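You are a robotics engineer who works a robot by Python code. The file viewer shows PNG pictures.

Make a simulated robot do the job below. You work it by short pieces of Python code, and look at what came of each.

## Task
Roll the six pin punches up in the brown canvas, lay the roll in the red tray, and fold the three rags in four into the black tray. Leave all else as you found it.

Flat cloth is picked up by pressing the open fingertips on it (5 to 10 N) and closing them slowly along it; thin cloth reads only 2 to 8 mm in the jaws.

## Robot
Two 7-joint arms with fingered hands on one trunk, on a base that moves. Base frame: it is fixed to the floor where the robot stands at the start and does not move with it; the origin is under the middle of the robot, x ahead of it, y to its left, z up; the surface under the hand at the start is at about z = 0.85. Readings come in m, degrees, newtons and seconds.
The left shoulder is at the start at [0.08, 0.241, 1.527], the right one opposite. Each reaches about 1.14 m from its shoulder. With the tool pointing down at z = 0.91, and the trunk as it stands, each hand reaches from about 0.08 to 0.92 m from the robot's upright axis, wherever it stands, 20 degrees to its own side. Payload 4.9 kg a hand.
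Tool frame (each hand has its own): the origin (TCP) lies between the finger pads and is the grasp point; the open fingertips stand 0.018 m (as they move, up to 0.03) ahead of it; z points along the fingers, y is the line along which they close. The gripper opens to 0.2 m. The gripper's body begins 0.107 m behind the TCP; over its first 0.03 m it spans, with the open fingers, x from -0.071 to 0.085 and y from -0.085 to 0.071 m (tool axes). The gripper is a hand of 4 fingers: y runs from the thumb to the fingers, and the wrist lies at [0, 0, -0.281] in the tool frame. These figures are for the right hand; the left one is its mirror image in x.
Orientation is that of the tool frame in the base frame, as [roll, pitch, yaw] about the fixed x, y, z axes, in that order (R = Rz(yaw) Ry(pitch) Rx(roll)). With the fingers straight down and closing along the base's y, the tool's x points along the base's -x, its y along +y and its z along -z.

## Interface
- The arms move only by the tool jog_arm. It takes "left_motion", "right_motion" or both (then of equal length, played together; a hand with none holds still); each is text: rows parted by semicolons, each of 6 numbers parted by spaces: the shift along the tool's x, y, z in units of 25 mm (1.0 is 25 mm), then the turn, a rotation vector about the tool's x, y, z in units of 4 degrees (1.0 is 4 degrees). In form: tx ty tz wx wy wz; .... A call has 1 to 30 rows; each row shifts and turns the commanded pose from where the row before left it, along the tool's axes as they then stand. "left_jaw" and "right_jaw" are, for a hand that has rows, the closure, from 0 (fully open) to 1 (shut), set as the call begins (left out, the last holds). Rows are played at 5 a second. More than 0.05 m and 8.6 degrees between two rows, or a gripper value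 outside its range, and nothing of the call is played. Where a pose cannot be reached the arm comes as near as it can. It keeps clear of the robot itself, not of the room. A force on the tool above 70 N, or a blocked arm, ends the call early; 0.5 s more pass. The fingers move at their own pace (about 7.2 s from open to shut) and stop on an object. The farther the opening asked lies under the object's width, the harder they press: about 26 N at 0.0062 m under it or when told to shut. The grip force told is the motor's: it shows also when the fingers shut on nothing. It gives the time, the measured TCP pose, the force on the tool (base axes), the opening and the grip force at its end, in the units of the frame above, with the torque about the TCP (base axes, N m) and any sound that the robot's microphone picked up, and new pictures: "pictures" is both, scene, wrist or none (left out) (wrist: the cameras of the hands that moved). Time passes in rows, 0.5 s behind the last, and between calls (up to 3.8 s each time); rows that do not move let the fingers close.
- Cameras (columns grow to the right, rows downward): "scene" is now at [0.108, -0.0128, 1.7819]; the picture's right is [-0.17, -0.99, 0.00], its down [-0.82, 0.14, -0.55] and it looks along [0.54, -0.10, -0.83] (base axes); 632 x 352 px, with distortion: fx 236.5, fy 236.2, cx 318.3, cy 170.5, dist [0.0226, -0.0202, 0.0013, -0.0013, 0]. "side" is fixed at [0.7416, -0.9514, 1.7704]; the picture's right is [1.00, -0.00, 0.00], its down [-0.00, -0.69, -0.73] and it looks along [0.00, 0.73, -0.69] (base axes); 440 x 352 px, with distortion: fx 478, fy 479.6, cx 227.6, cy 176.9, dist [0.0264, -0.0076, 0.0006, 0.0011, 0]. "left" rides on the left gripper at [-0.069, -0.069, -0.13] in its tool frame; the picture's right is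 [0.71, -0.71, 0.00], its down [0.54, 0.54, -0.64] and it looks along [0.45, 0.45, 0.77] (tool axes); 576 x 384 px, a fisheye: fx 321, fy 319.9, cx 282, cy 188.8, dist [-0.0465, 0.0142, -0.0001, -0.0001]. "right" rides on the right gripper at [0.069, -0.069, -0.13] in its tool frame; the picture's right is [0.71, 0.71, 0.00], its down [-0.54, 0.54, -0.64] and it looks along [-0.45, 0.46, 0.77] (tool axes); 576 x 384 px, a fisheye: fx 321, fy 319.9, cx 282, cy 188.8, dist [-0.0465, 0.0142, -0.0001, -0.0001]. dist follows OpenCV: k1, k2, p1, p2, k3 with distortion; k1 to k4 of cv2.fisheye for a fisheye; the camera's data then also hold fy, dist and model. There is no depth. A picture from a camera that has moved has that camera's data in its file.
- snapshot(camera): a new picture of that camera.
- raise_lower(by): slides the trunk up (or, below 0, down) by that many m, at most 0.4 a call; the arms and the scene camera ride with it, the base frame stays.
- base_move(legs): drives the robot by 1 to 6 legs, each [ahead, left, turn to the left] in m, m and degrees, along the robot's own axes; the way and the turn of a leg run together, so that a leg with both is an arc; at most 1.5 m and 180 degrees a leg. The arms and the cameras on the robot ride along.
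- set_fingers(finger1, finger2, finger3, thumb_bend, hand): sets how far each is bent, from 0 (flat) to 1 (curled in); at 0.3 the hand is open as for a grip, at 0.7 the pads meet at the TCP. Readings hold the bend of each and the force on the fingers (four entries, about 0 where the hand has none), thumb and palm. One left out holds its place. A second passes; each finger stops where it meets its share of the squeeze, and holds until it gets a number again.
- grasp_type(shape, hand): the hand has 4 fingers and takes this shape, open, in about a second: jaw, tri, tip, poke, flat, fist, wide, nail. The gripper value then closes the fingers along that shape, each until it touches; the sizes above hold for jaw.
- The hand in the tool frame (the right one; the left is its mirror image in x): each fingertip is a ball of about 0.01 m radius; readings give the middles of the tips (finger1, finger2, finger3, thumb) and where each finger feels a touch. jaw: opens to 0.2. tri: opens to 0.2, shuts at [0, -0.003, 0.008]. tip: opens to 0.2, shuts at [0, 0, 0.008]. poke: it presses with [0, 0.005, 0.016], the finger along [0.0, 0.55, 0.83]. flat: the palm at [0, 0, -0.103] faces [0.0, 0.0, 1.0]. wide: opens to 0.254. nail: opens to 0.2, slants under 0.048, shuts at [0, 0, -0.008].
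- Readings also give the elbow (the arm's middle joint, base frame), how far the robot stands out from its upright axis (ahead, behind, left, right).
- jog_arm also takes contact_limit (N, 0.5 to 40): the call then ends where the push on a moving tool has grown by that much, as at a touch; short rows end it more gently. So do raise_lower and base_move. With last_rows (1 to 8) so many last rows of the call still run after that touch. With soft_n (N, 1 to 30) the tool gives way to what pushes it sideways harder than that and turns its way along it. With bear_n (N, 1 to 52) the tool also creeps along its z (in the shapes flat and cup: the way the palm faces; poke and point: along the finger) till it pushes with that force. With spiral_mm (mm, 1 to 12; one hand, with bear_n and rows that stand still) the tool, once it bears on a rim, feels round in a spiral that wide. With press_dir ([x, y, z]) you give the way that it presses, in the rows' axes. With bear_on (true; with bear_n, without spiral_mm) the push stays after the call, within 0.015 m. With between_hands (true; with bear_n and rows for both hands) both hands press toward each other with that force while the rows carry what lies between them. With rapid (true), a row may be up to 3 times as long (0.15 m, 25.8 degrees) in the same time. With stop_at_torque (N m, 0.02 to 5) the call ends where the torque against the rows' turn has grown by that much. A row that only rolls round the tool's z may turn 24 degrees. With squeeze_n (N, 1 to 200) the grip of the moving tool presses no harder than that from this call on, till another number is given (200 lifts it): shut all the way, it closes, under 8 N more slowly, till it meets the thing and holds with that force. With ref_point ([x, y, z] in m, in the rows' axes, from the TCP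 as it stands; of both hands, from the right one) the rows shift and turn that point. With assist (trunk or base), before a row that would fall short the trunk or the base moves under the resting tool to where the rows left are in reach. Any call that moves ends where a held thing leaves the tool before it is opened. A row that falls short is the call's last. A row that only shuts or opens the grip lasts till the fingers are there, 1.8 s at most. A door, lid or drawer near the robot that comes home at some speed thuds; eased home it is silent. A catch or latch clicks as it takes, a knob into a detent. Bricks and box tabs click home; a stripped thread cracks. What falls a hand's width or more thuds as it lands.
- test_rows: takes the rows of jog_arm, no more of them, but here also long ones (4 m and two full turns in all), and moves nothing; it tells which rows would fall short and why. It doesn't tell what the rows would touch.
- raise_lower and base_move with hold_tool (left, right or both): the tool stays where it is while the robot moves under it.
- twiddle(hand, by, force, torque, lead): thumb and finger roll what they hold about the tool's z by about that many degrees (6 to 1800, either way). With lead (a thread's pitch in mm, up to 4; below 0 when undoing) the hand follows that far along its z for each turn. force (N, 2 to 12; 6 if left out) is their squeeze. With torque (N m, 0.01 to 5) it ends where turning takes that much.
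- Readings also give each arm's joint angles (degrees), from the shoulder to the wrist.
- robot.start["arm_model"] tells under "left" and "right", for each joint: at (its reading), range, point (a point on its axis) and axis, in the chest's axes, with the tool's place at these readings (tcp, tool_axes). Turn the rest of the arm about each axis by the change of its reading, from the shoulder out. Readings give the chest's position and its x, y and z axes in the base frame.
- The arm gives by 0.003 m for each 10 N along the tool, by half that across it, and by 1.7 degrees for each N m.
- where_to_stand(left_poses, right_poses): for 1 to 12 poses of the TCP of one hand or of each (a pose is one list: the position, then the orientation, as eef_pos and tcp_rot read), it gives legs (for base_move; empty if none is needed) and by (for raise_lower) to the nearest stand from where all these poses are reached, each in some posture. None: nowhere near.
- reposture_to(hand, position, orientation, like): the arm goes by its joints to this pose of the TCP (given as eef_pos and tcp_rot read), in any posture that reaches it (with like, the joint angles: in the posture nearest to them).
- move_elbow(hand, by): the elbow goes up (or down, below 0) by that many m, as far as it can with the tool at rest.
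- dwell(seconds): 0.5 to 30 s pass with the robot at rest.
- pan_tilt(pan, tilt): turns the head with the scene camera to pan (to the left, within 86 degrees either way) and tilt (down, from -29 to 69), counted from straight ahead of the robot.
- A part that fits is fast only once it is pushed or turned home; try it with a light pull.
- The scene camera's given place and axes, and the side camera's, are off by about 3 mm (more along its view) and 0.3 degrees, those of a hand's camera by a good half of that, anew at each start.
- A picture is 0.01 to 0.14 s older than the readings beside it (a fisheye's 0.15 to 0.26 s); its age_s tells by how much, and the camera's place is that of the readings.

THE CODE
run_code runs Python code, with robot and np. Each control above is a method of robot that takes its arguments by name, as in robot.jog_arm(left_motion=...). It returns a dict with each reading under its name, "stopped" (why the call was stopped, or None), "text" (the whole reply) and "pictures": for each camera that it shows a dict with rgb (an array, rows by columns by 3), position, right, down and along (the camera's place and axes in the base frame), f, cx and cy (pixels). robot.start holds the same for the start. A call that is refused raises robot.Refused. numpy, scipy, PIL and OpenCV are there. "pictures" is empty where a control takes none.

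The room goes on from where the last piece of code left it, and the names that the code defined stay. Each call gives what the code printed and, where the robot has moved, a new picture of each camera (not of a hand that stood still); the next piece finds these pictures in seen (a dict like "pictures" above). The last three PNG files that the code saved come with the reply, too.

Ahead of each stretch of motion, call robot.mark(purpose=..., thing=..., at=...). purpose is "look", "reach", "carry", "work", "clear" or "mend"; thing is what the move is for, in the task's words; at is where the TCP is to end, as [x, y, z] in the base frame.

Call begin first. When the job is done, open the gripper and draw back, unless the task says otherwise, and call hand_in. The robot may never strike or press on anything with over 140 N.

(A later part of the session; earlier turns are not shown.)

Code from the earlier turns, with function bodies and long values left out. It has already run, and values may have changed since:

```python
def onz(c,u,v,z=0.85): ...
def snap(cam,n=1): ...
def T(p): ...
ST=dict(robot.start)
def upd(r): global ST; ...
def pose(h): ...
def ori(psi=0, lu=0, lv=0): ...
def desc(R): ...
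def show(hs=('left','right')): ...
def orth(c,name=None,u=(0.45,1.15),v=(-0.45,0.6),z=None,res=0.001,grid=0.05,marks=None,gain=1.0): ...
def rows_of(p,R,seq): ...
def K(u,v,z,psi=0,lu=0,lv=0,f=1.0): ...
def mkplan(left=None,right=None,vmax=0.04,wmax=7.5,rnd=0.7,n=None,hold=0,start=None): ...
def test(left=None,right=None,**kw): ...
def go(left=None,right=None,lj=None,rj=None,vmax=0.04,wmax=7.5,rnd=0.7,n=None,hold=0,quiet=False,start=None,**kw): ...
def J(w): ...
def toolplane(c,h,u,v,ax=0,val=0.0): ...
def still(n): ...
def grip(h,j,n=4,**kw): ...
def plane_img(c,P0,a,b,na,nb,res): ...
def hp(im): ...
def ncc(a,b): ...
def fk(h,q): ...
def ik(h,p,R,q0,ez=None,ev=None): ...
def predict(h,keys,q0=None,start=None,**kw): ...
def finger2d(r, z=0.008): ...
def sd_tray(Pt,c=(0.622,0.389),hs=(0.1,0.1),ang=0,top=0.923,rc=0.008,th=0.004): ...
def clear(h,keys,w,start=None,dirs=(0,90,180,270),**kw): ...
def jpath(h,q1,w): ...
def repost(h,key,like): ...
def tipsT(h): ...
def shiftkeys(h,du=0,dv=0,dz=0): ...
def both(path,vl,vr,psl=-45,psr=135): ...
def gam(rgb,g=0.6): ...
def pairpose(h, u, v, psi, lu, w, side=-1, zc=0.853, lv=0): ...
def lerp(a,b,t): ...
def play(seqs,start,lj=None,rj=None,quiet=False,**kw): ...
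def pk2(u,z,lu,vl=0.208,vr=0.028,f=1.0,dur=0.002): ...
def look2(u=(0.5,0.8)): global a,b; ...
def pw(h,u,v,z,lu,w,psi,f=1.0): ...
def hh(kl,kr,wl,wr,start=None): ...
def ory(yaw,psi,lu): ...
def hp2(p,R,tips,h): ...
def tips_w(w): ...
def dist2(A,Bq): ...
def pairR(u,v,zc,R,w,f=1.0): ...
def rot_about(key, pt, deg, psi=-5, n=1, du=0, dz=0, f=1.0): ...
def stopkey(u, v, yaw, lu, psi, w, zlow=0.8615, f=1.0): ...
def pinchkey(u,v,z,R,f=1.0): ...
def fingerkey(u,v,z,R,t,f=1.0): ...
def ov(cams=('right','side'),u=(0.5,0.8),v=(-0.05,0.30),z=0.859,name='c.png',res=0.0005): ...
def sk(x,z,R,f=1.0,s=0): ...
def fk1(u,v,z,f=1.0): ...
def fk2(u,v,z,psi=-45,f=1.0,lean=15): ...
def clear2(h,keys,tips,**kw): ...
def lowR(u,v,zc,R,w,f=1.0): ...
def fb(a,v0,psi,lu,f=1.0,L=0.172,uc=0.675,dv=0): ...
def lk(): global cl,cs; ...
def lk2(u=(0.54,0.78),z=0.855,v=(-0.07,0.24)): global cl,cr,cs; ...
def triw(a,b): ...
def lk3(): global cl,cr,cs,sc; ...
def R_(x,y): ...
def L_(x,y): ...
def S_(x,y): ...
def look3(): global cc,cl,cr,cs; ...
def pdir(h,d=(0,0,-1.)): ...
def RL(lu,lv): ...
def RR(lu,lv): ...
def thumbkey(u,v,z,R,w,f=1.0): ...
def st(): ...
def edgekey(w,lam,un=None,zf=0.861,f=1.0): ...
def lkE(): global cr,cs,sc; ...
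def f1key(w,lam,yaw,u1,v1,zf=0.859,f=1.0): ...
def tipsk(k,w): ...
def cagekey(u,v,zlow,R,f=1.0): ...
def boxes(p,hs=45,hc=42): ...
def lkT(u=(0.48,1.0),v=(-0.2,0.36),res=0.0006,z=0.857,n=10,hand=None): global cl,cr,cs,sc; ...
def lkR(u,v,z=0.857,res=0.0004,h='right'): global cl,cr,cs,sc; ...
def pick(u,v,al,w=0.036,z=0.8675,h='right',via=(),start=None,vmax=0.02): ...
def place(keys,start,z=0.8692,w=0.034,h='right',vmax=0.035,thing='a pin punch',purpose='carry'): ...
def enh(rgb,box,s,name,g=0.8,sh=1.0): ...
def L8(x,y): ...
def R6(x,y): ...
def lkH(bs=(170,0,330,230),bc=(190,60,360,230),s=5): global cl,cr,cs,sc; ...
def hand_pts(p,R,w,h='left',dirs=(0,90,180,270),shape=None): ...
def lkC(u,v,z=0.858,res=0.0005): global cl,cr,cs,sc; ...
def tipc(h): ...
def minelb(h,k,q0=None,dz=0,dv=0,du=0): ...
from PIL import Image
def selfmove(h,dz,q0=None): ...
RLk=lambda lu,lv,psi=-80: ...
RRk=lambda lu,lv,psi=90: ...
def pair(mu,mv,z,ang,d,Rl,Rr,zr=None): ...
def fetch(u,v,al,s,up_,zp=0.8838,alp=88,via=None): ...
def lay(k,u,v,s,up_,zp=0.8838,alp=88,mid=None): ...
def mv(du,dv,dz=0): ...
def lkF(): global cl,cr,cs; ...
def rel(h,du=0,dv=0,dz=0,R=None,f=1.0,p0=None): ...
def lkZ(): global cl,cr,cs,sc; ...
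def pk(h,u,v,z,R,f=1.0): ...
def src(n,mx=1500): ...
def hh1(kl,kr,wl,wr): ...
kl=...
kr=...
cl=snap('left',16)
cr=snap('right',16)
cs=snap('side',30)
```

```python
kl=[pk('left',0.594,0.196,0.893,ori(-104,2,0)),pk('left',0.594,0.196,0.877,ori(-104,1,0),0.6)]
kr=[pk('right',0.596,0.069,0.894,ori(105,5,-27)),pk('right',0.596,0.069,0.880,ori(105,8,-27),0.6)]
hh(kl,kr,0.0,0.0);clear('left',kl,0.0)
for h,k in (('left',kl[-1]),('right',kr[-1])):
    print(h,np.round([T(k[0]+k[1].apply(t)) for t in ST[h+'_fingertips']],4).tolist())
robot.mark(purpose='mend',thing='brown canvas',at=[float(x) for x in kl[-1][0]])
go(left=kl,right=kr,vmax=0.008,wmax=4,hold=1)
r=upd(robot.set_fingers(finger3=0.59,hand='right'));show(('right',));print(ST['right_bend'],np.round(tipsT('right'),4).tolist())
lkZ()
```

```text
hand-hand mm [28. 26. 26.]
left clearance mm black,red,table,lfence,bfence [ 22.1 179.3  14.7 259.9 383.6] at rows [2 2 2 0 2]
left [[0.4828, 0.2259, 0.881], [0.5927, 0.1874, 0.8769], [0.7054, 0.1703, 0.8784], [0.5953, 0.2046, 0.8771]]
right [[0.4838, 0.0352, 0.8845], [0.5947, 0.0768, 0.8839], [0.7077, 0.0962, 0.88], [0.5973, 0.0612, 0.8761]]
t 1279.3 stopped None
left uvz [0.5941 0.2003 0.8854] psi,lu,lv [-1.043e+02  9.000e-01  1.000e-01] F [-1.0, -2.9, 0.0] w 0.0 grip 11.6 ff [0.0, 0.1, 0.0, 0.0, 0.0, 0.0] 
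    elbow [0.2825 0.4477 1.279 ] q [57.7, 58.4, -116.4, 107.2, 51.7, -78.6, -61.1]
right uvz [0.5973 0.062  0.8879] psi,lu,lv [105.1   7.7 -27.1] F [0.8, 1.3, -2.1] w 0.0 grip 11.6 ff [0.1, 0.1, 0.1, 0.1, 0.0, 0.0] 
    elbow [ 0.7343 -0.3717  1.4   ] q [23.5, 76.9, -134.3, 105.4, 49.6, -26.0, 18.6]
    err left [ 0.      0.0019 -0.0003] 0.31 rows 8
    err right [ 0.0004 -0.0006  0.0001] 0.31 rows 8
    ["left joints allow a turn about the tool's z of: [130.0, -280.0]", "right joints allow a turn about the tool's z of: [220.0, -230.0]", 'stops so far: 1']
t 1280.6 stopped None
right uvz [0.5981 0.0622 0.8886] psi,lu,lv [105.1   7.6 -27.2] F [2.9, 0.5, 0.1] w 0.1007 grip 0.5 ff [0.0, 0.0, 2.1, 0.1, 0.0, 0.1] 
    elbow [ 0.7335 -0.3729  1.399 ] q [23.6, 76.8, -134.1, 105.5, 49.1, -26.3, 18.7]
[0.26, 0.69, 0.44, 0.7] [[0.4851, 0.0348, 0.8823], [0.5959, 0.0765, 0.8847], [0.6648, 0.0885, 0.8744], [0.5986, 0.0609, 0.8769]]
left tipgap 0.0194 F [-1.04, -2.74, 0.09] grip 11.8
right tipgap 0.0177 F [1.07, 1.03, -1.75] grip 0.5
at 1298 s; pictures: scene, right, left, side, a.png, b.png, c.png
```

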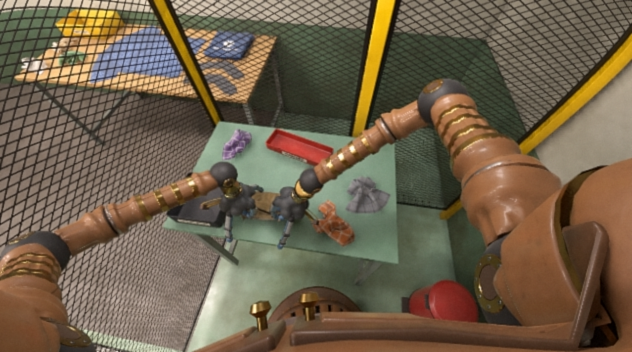

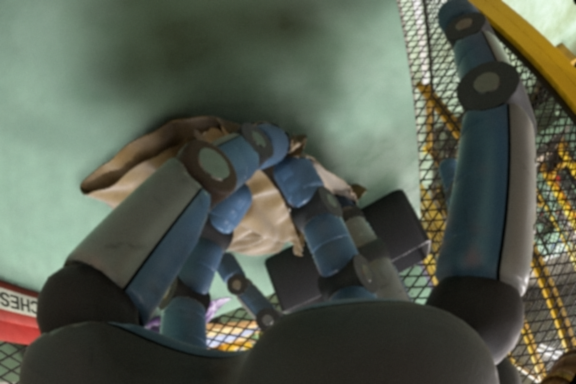

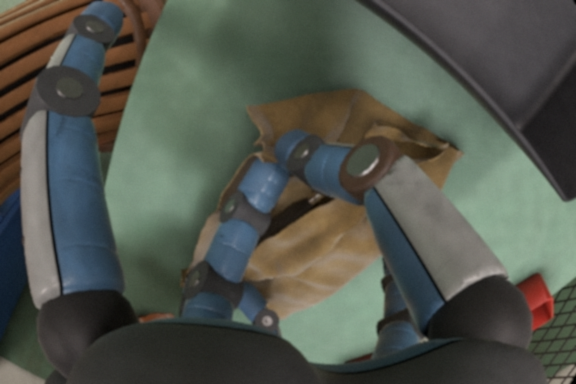

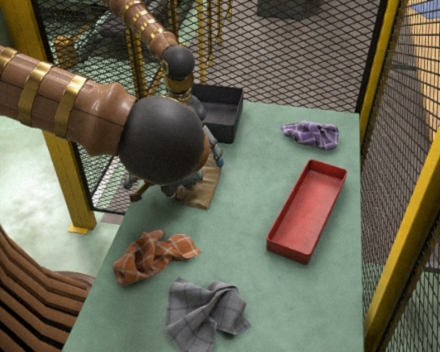

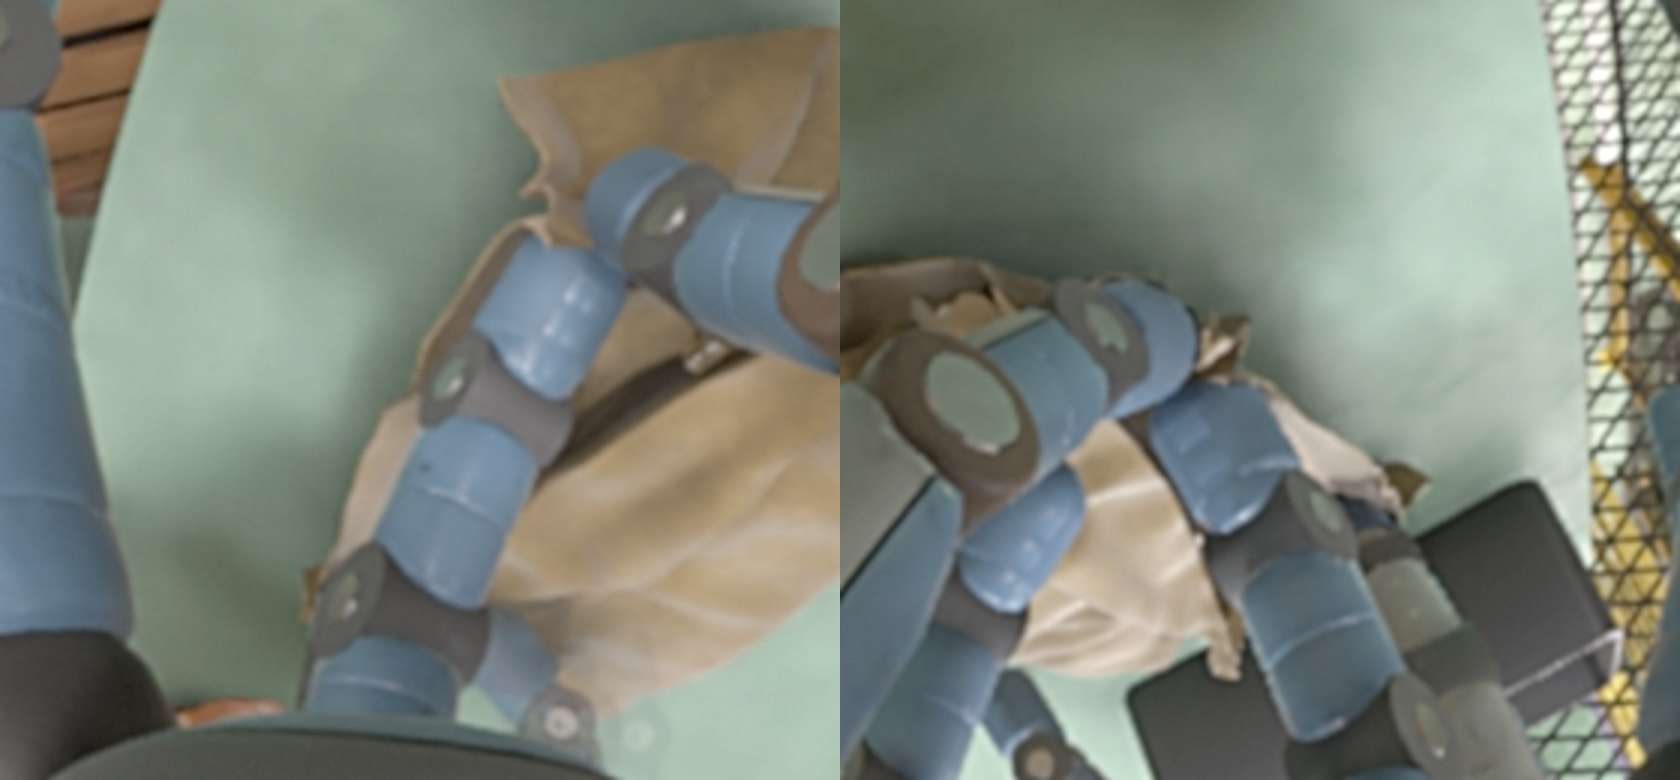

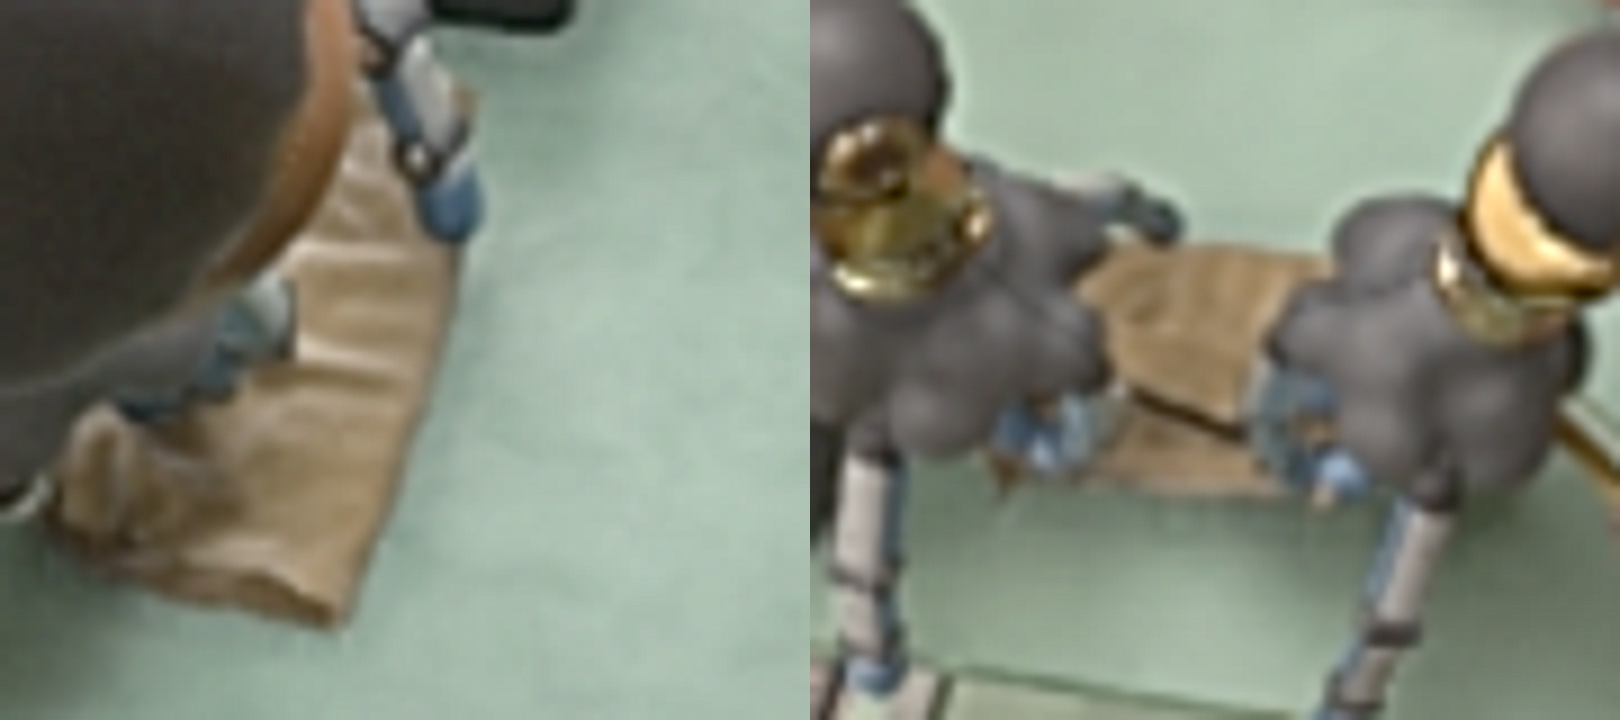

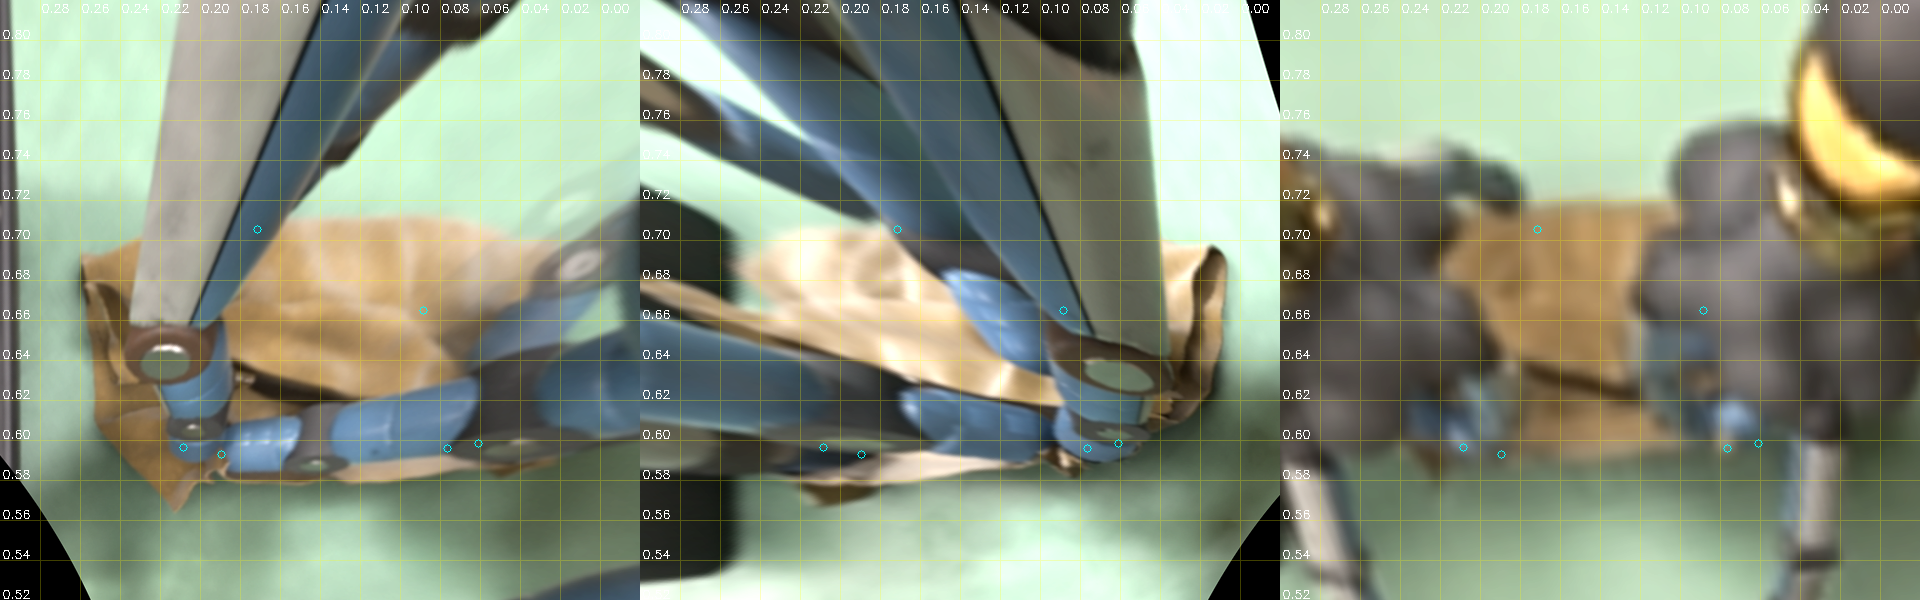

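```python
r=upd(robot.dwell(seconds=0.5));show()
print(ST['right_bend'],np.round(tipsT('right'),4).tolist(),ST['right_finger forces'])
cl=snap('left',12);cr=snap('right',12);cs=snap('side',20);sc=snap('scene',20)
_=enh(cl['rgb'],(185,85,475,335),4.5,'a.png',0.9,1.3)
_=enh(cr['rgb'],(70,100,380,280),4.5,'b.png',0.9,1.3)
A=enh(cs['rgb'],(172,142,230,215),12,None,0.9,1.2);Bq=enh(sc['rgb'],(235,165,300,238),12,None,0.9,1.2)
Image.fromarray(np.hstack([A,Bq])).save('c.png')
```

```text
t 1302.2 stopped None
left uvz [0.5942 0.2002 0.8855] psi,lu,lv [-1.043e+02  9.000e-01  1.000e-01] F [-1.3, -3.4, 0.2] w 0.0 grip 26.2 ff [0.0, 0.1, 0.0, 0.0, 0.0, 0.0] 
    elbow [0.2825 0.4477 1.279 ] q [57.7, 58.4, -116.4, 107.2, 51.7, -78.6, -61.1]
right uvz [0.5974 0.0621 0.8879] psi,lu,lv [105.1   7.7 -27.1] F [2.1, 1.7, -0.9] w 0.101 grip 0.1 ff [0.1, 0.0, 0.0, 0.0, 0.0, 0.0] 
    elbow [ 0.7333 -0.3719  1.4   ] q [23.5, 76.8, -134.2, 105.4, 49.6, -26.0, 18.6]
[0.26, 0.69, 0.59, 0.85] [[0.4844, 0.0347, 0.882], [0.595, 0.0756, 0.884], [0.6317, 0.076, 0.8809], [0.5979, 0.0602, 0.8746]] [0.1, 0.0, 0.0, 0.0, 0.0, 0.0]
at 1303 s; pictures: scene, side, a.png, b.png, c.png
```

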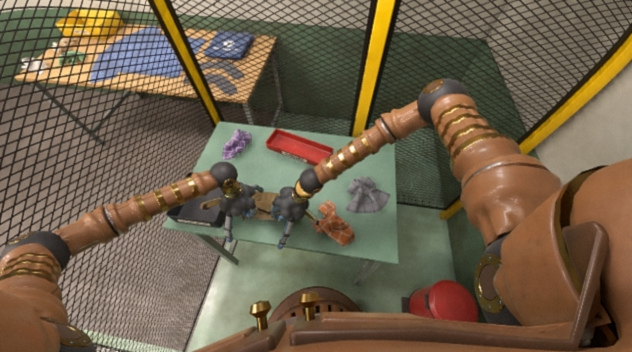

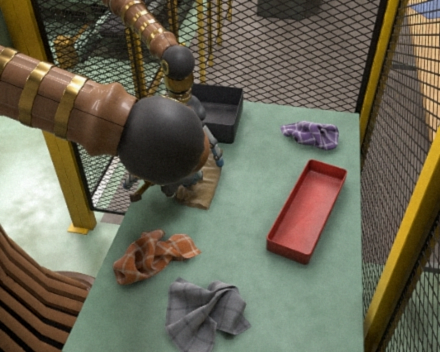

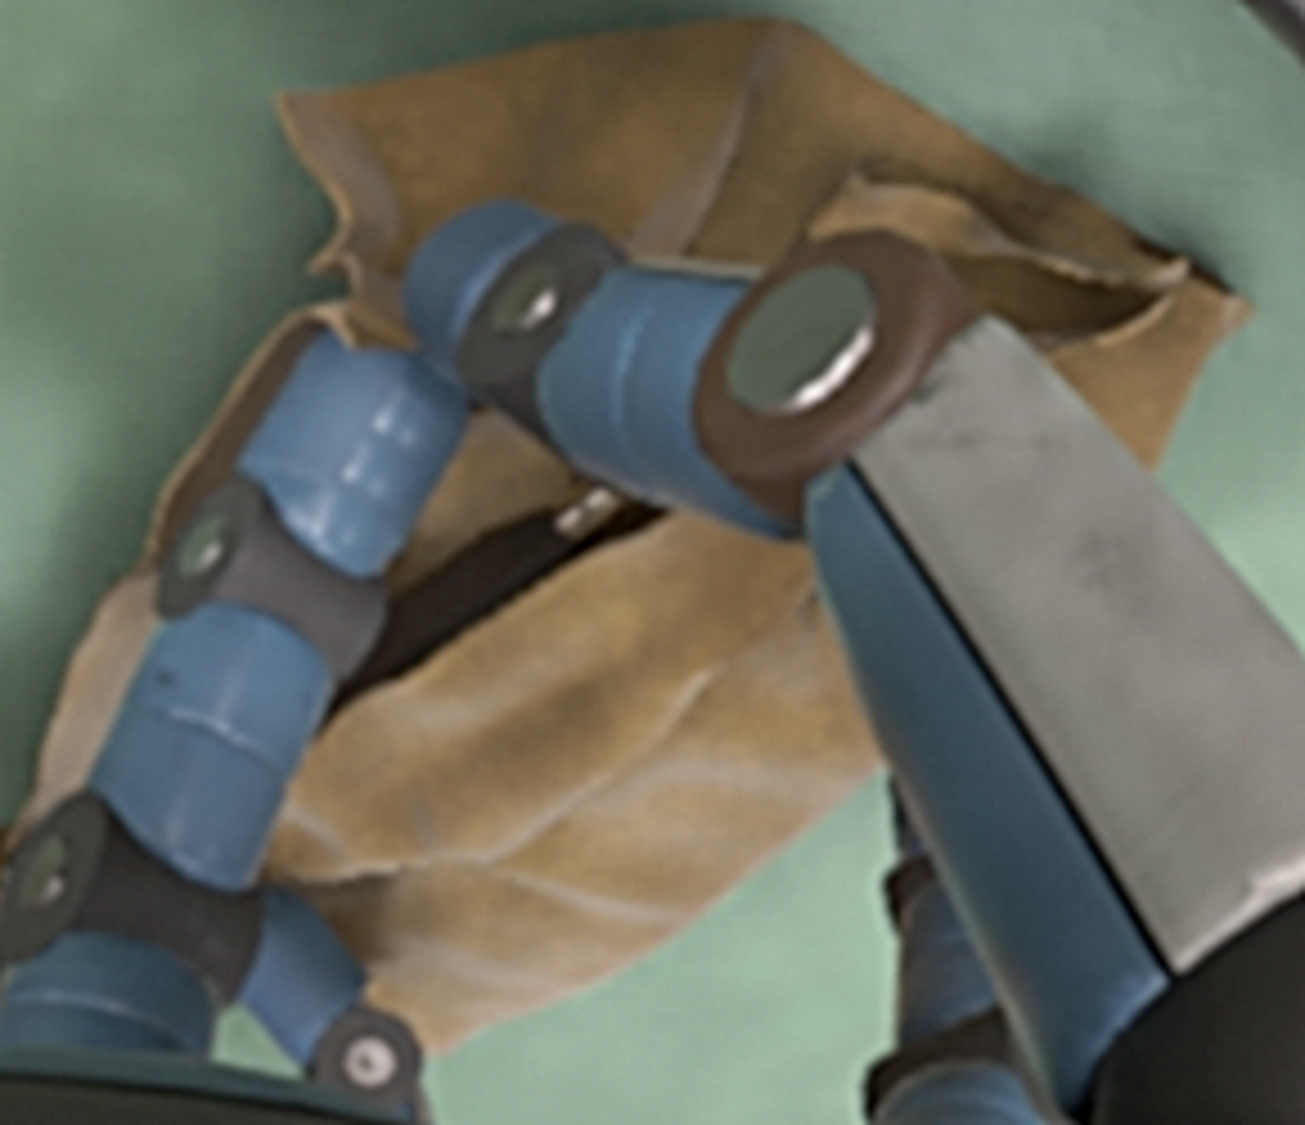

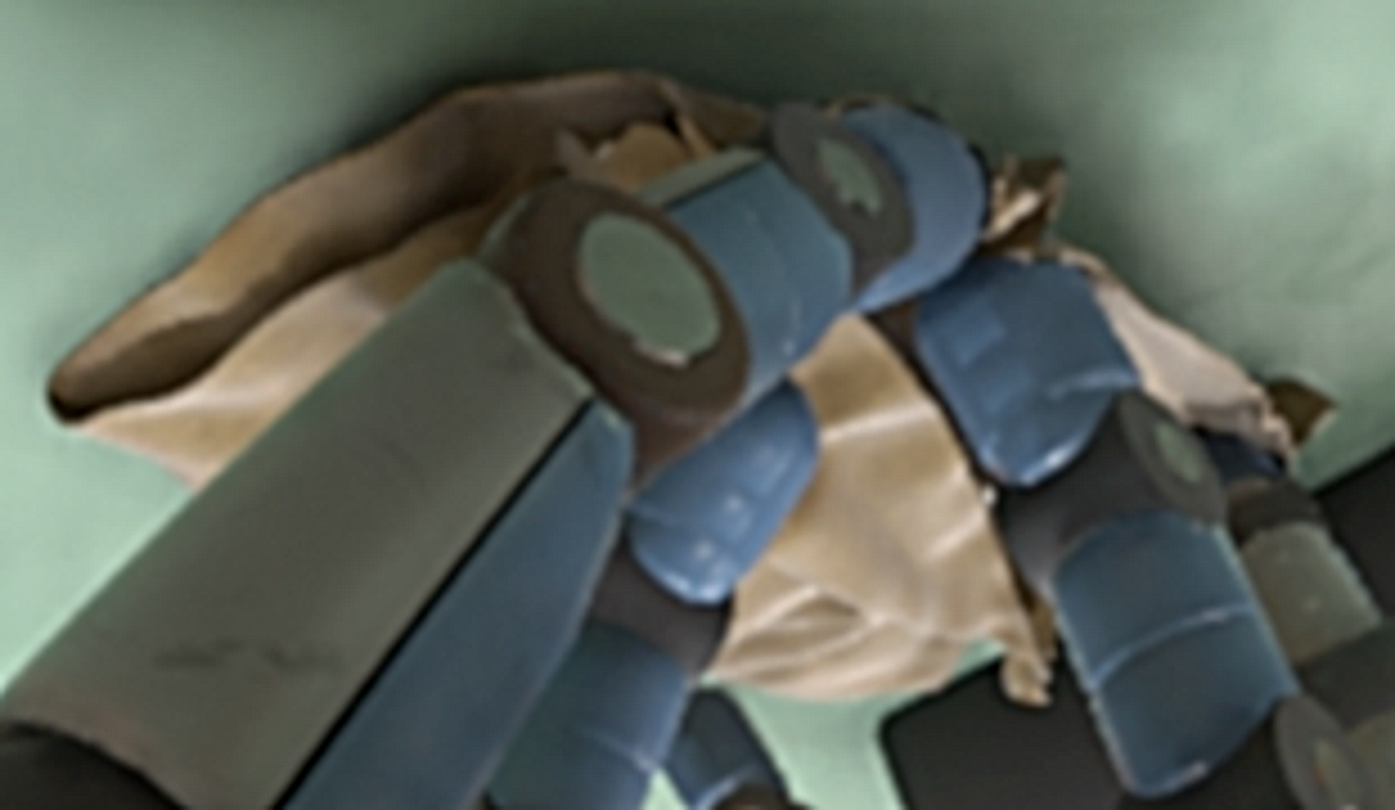

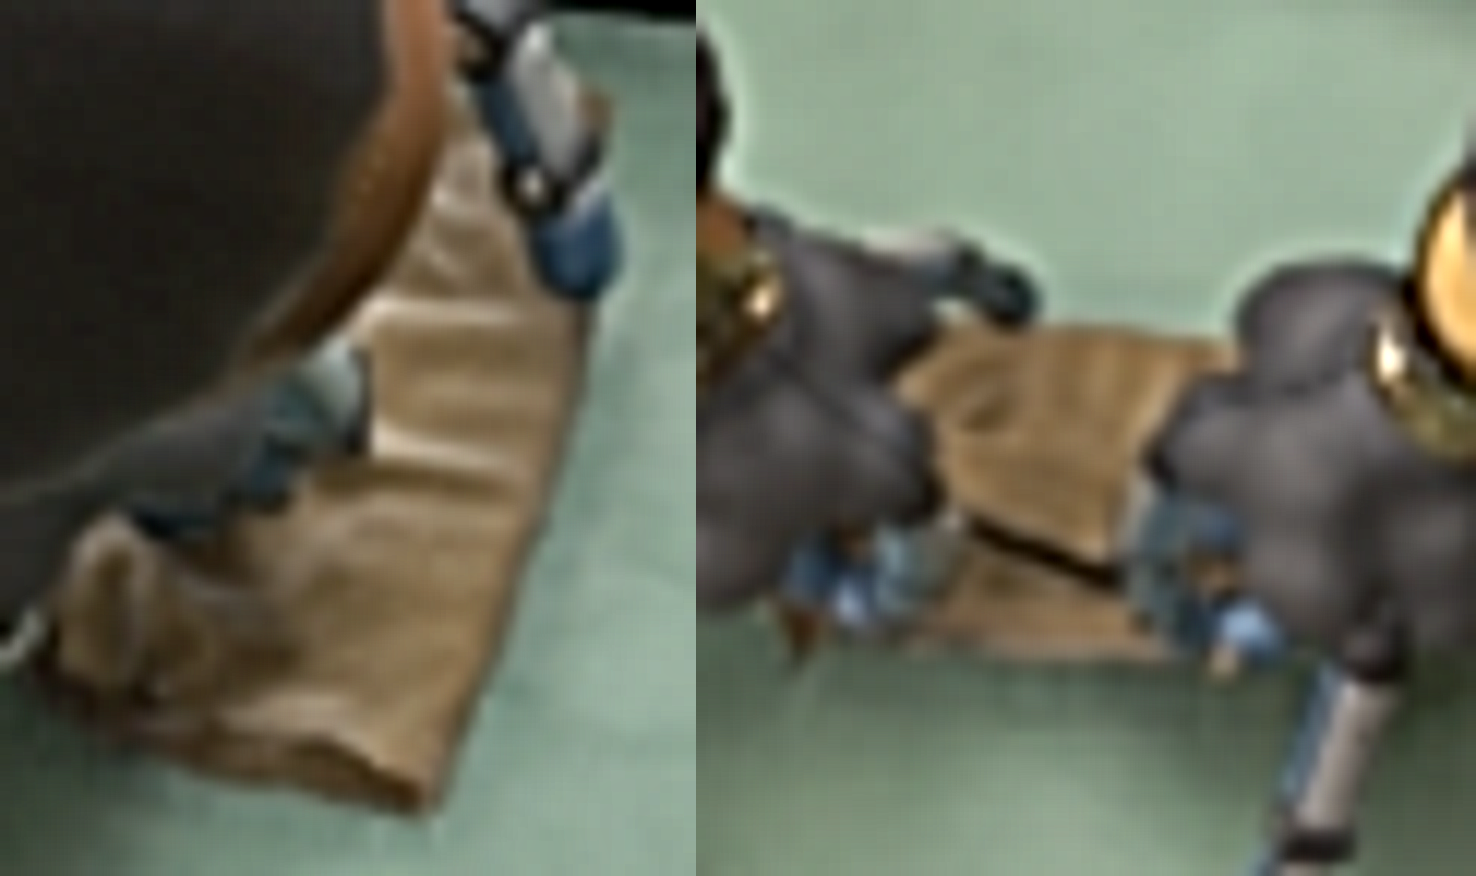

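```python
def cp(x,y,box=(185,85),s=4.5): return (box[0]+x/s-0.5,box[1]+y/s-0.5)
for nm,pts,z in (('spike',[(1185,265),(1050,345),(860,180),(1250,305)],0.868),('hem',[(810,590),(710,675),(480,860),(300,880)],0.872),('fold',[(660,520),(480,620),(330,715)],0.870),('farfold',[(880,770),(700,915),(430,1050)],0.86)):
    print(nm,[np.round(T(onz(cl,*cp(*p),z)),3).tolist() for p in pts])
Image.fromarray(np.hstack([orth(c,None,u=(0.55,0.75),v=(-0.01,0.28),z=0.87,res=0.0003,gain=1.3,grid=0.02,marks=tipsT('left')+tipsT('right')) for c in (cl,cs)])).save('c.png')
```

```text
spike [[0.672, 0.259, 0.868], [0.665, 0.238, 0.868], [0.627, 0.242, 0.868], [0.686, 0.261, 0.868]]
hem [[0.662, 0.189, 0.872], [0.66, 0.168, 0.872], [0.656, 0.109, 0.872], [0.633, 0.086, 0.872]]
fold [[0.636, 0.188, 0.87], [0.626, 0.158, 0.87], [0.617, 0.128, 0.87]]
farfold [[0.714, 0.153, 0.86], [0.714, 0.1, 0.86], [0.698, 0.02, 0.86]]
at 1303 s; pictures: c.png
```

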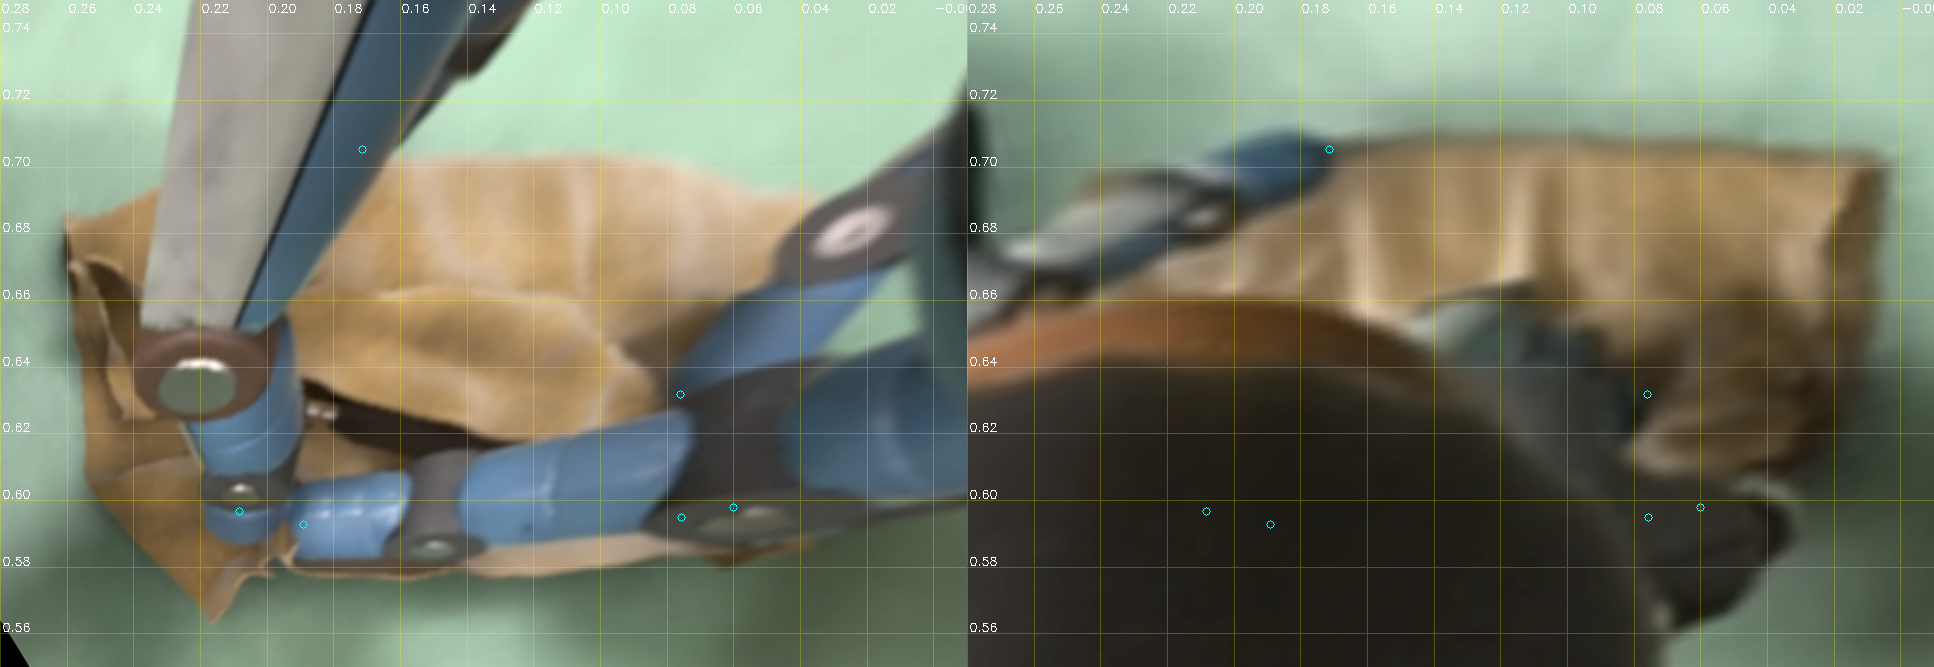

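```python
robot.mark(purpose='mend',thing='brown canvas',at=[float(x) for x in pose('left')[0]])
r=upd(robot.set_fingers(finger3=0.52,hand='left'))
r=upd(robot.dwell(seconds=1.0));show()
print(ST['left_bend'],np.round(tipsT('left'),4).tolist(),ST['left_finger forces'])
def lkY():
    global cl,cr,cs,sc
    cl=snap('left',6);cr=snap('right',6);cs=snap('side',12);sc=snap('scene',12)
    A=enh(cl['rgb'],(170,70,480,335),3,None,0.8,1.2);Bq=enh(cr['rgb'],(70,50,380,315),3,None,0.8,1.2)
    Image.fromarray(np.hstack([A,Bq])).save('a.png')
    A=enh(cs['rgb'],(160,140,240,215),10,None,0.9,1.2);Bq=enh(sc['rgb'],(230,165,305,240),10,None,0.9,1.2)
    Image.fromarray(np.hstack([A,Bq])).save('b.png')
    Image.fromarray(np.hstack([orth(c,None,u=(0.53,0.76),v=(-0.02,0.29),z=0.868,res=0.0005,gain=1.3,grid=0.02,marks=tipsT('left')+tipsT('right')) for c in (cl,cr,cs)])).save('c.png')
lkY()
```

```text
t 1305.1 stopped None
left uvz [0.5942 0.2002 0.8855] psi,lu,lv [-1.043e+02  9.000e-01  1.000e-01] F [-1.4, -4.0, -0.8] w 0.1007 grip 0.1 ff [0.1, 0.0, 0.1, 0.0, 0.0, 0.0] 
    elbow [0.2825 0.4477 1.279 ] q [57.7, 58.4, -116.4, 107.2, 51.7, -78.6, -61.1]
right uvz [0.5974 0.0622 0.8879] psi,lu,lv [105.1   7.7 -27.1] F [2.1, 1.8, -0.8] w 0.101 grip 0.1 ff [0.1, 0.0, 0.0, 0.1, 0.1, 0.1] 
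    elbow [ 0.7333 -0.3719  1.4   ] q [23.5, 76.8, -134.2, 105.4, 49.6, -26.0, 18.6]
[0.26, 0.69, 0.51, 0.7] [[0.481, 0.2287, 0.8805], [0.5928, 0.1891, 0.8767], [0.6485, 0.186, 0.8754], [0.5966, 0.2082, 0.877]] [0.1, 0.0, 0.1, 0.0, 0.0, 0.0]
at 1305 s; pictures: scene, left, side, a.png, b.png, c.png
```

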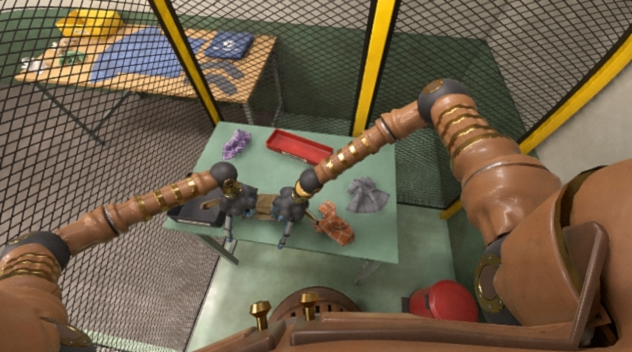

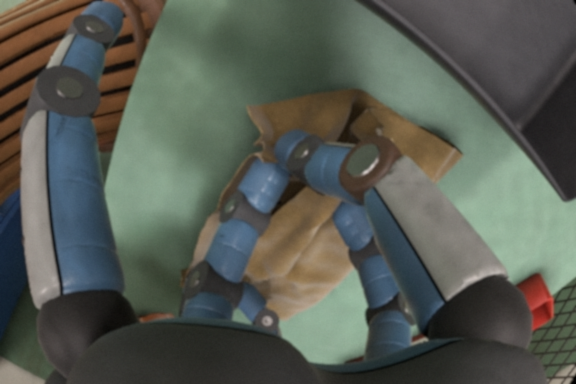

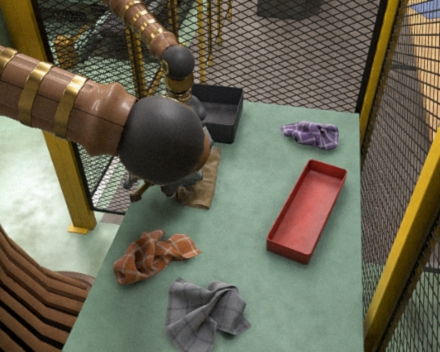

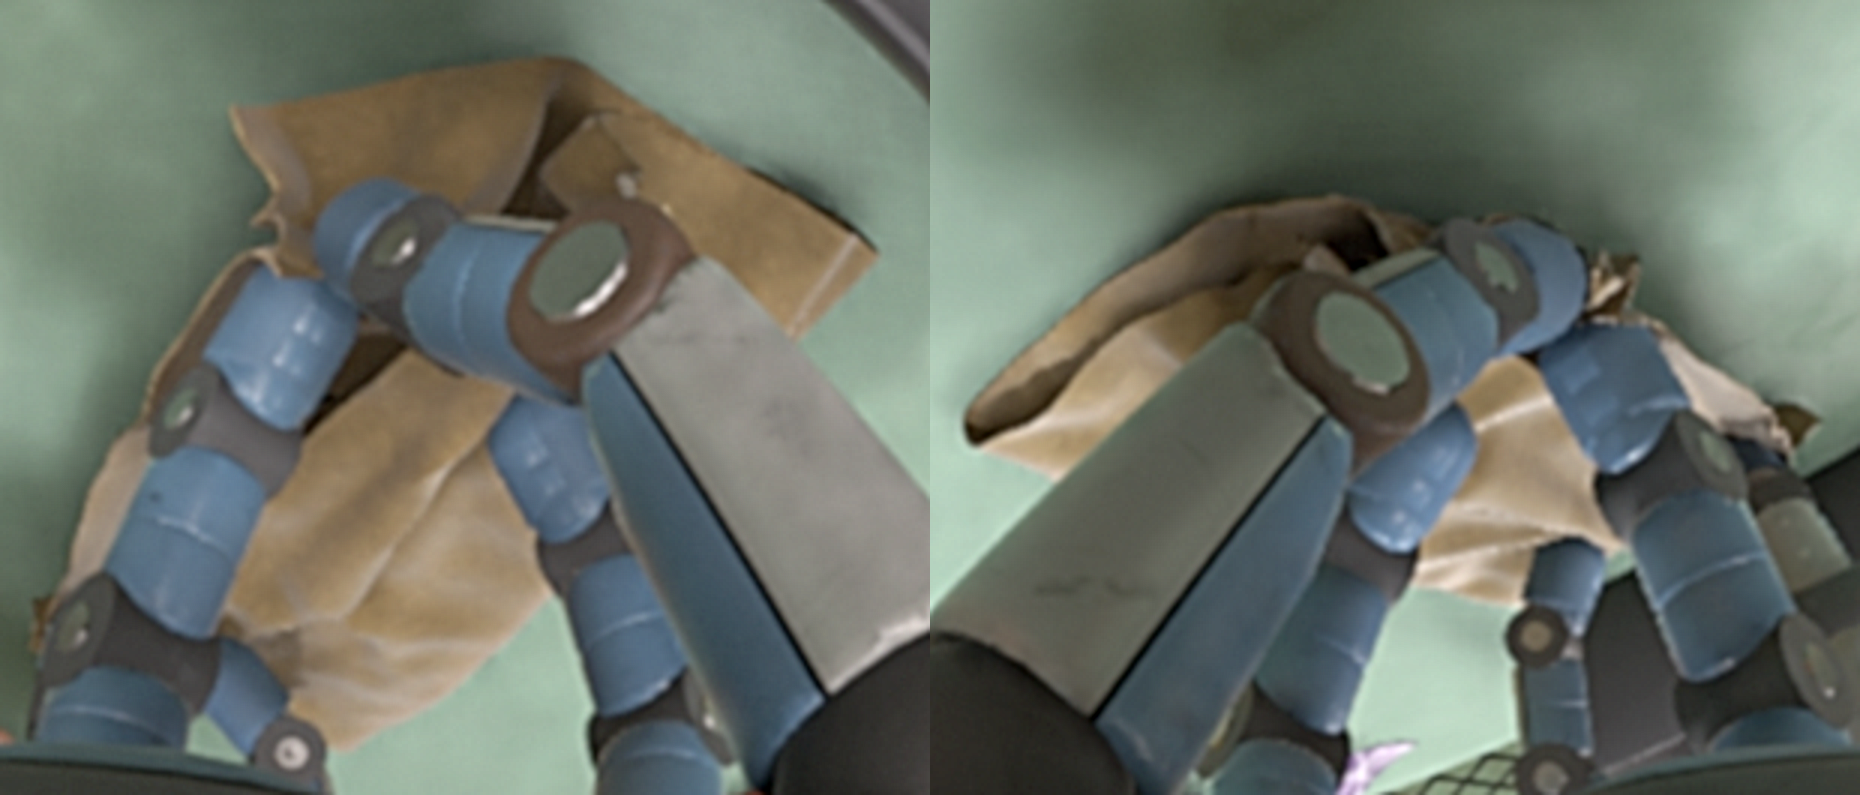

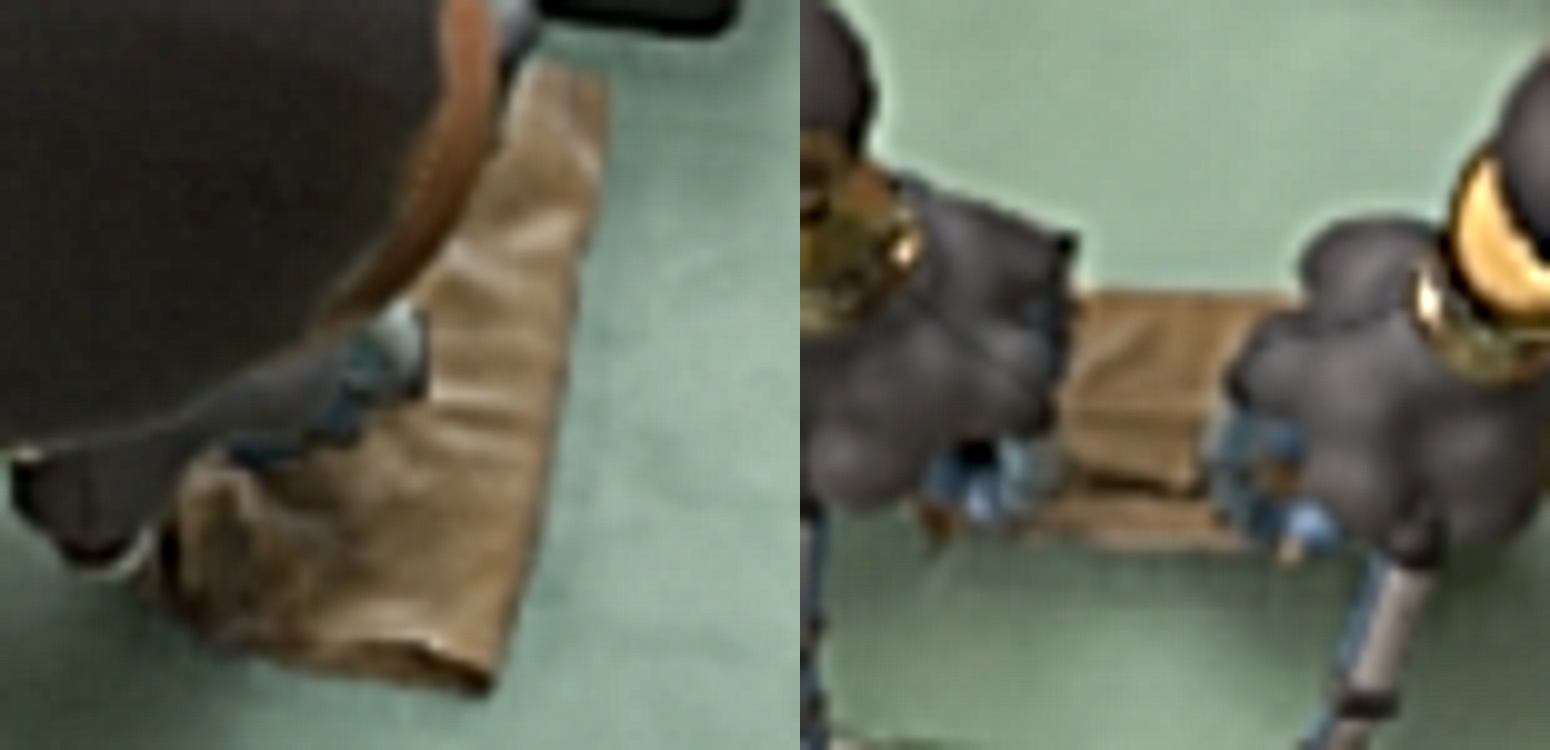

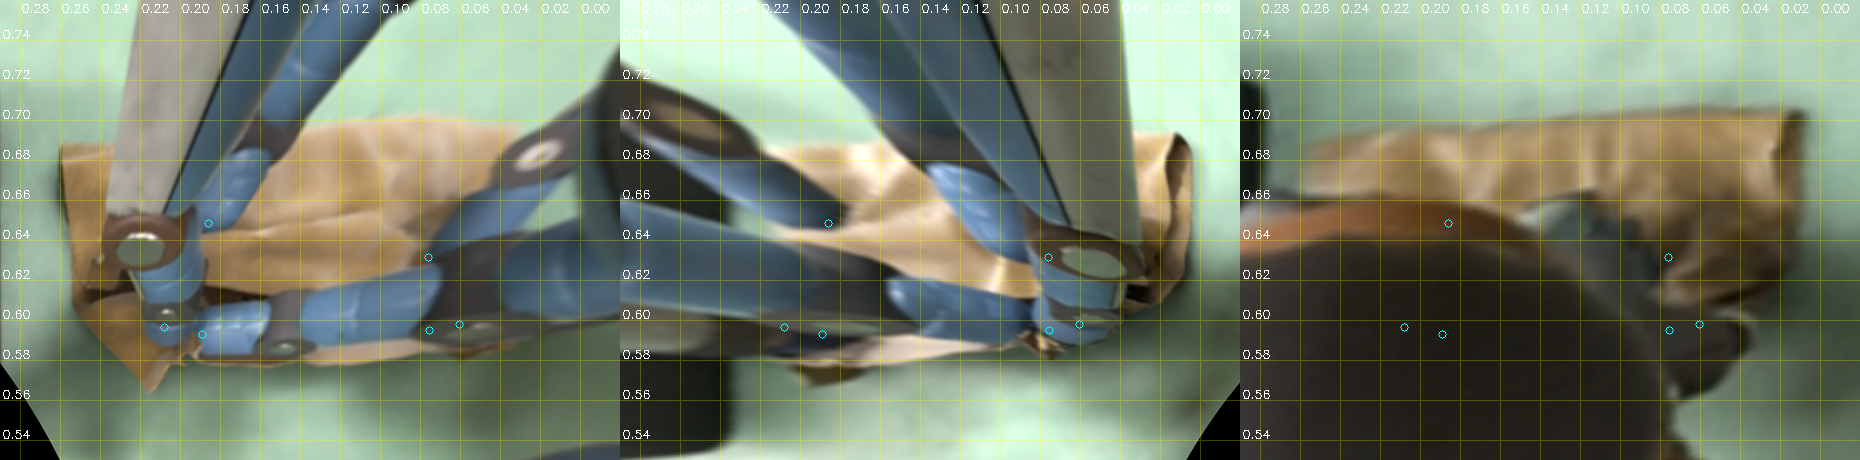

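```python
print(tipc('left'),tipc('right'))
kl=[pk('left',0.590,0.190,0.880,ori(-122,1,0))]
kr=[pk('right',0.593,0.078,0.881,ori(128,12,-25))]
def tipsk(h,k): return np.round([T(k[0]+k[1].apply(t)) for t in ST[h+'_fingertips']],4).tolist()
print(tipsk('left',kl[-1]));print(tipsk('right',kr[-1]))
hh(kl,kr,0.0,0.0);clear('left',kl,0.0);predict('left',kl);predict('right',kr)
def fing(h,k,i=2):
    t=np.array(ST[h+'_fingertips'][i]);r=abs(t[0]);F=finger2d(r);s=np.sign(t[0]);P=[]
    for j in range(3):
        for a in np.linspace(0,1,6):
            q=F[j]*(1-a)+F[j+1]*a;P.append(k[0]+k[1].apply([s*q[0],0,q[1]]))
    return np.array(P)
A=fing('left',kl[-1]);Bq=fing('right',kr[-1]);print('far fingers gap',np.linalg.norm(A[:,None]-Bq[None],axis=2).min()-0.026)
```

```text
[0.5947 0.1987 0.8769] [0.5964 0.068  0.8793]
[[0.4908, 0.2532, 0.8835], [0.5853, 0.1815, 0.8799], [0.6374, 0.1615, 0.8786], [0.5947, 0.1985, 0.8801]]
[[0.5011, 0.0064, 0.8713], [0.5884, 0.0844, 0.8856], [0.6226, 0.0982, 0.8865], [0.5976, 0.0716, 0.8764]]
hand-hand mm [28. 26. 25. 25. 25.]
left clearance mm black,red,table,lfence,bfence [ 21.9 267.2  16.2 256.1 462. ] at rows [0 0 0 3 0]
left pred elbow v range 0.4484 0.4551 end [0.3021 0.4551 1.2997] q [  55.   62. -118.  107.   54.  -76.  -75.] maxerr 0.0
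right pred elbow v range -0.3576 -0.2712 end [ 0.7398 -0.2712  1.4747] q [  10.   87. -145.  101.   57.  -10.    5.] maxerr 0.0
far fingers gap 0.02082360425204113
at 1305 s; pictures: none, as the robot has not moved
```

```python
kl=[pk('left',0.590,0.192,0.879,ori(-122,1,0))]
for o in ((125,10,-14),(125,8,-18),(122,10,-18)):
    kr=[pk('right',0.593,0.076,0.877,ori(*o))]
    print(o,tipsk('right',kr[-1]));hh(kl,kr,0.0,0.0);predict('right',kr)
    A=fing('left',kl[-1]);Bq=fing('right',kr[-1]);print('far fingers gap',np.linalg.norm(A[:,None]-Bq[None],axis=2).min()-0.026)
```

```text
(125, 10, -14) [[0.4986, 0.0071, 0.8797], [0.5885, 0.0833, 0.8801], [0.6232, 0.0959, 0.879], [0.5975, 0.0687, 0.8739]]
hand-hand mm [26. 22. 18. 15. 14.]
right pred elbow v range -0.3497 -0.2336 end [ 0.7315 -0.2336  1.4827] q [   5.   88. -142.   99.   81.  -22.  -10.] maxerr 0.0
far fingers gap 0.02220738768254518
(125, 8, -18) [[0.498, 0.0081, 0.8717], [0.5885, 0.0831, 0.8805], [0.6233, 0.0953, 0.8814], [0.5975, 0.0689, 0.8735]]
hand-hand mm [27. 24. 20. 18. 18.]
right pred elbow v range -0.3541 -0.2529 end [ 0.7357 -0.2529  1.4746] q [   7.   87. -142.  101.   64.  -21.    4.] maxerr 0.0
far fingers gap 0.024583519359784606
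(122, 10, -18) [[0.495, 0.0123, 0.8771], [0.589, 0.0834, 0.8806], [0.6243, 0.094, 0.8797], [0.597, 0.0686, 0.8734]]
hand-hand mm [27. 24. 20. 18. 18.]
right pred elbow v range -0.3538 -0.2465 end [ 0.7348 -0.2465  1.4806] q [   7.   88. -144.  100.   71.  -18.    1.] maxerr 0.0
far fingers gap 0.026267834461129628
at 1305 s; pictures: none, as the robot has not moved
```

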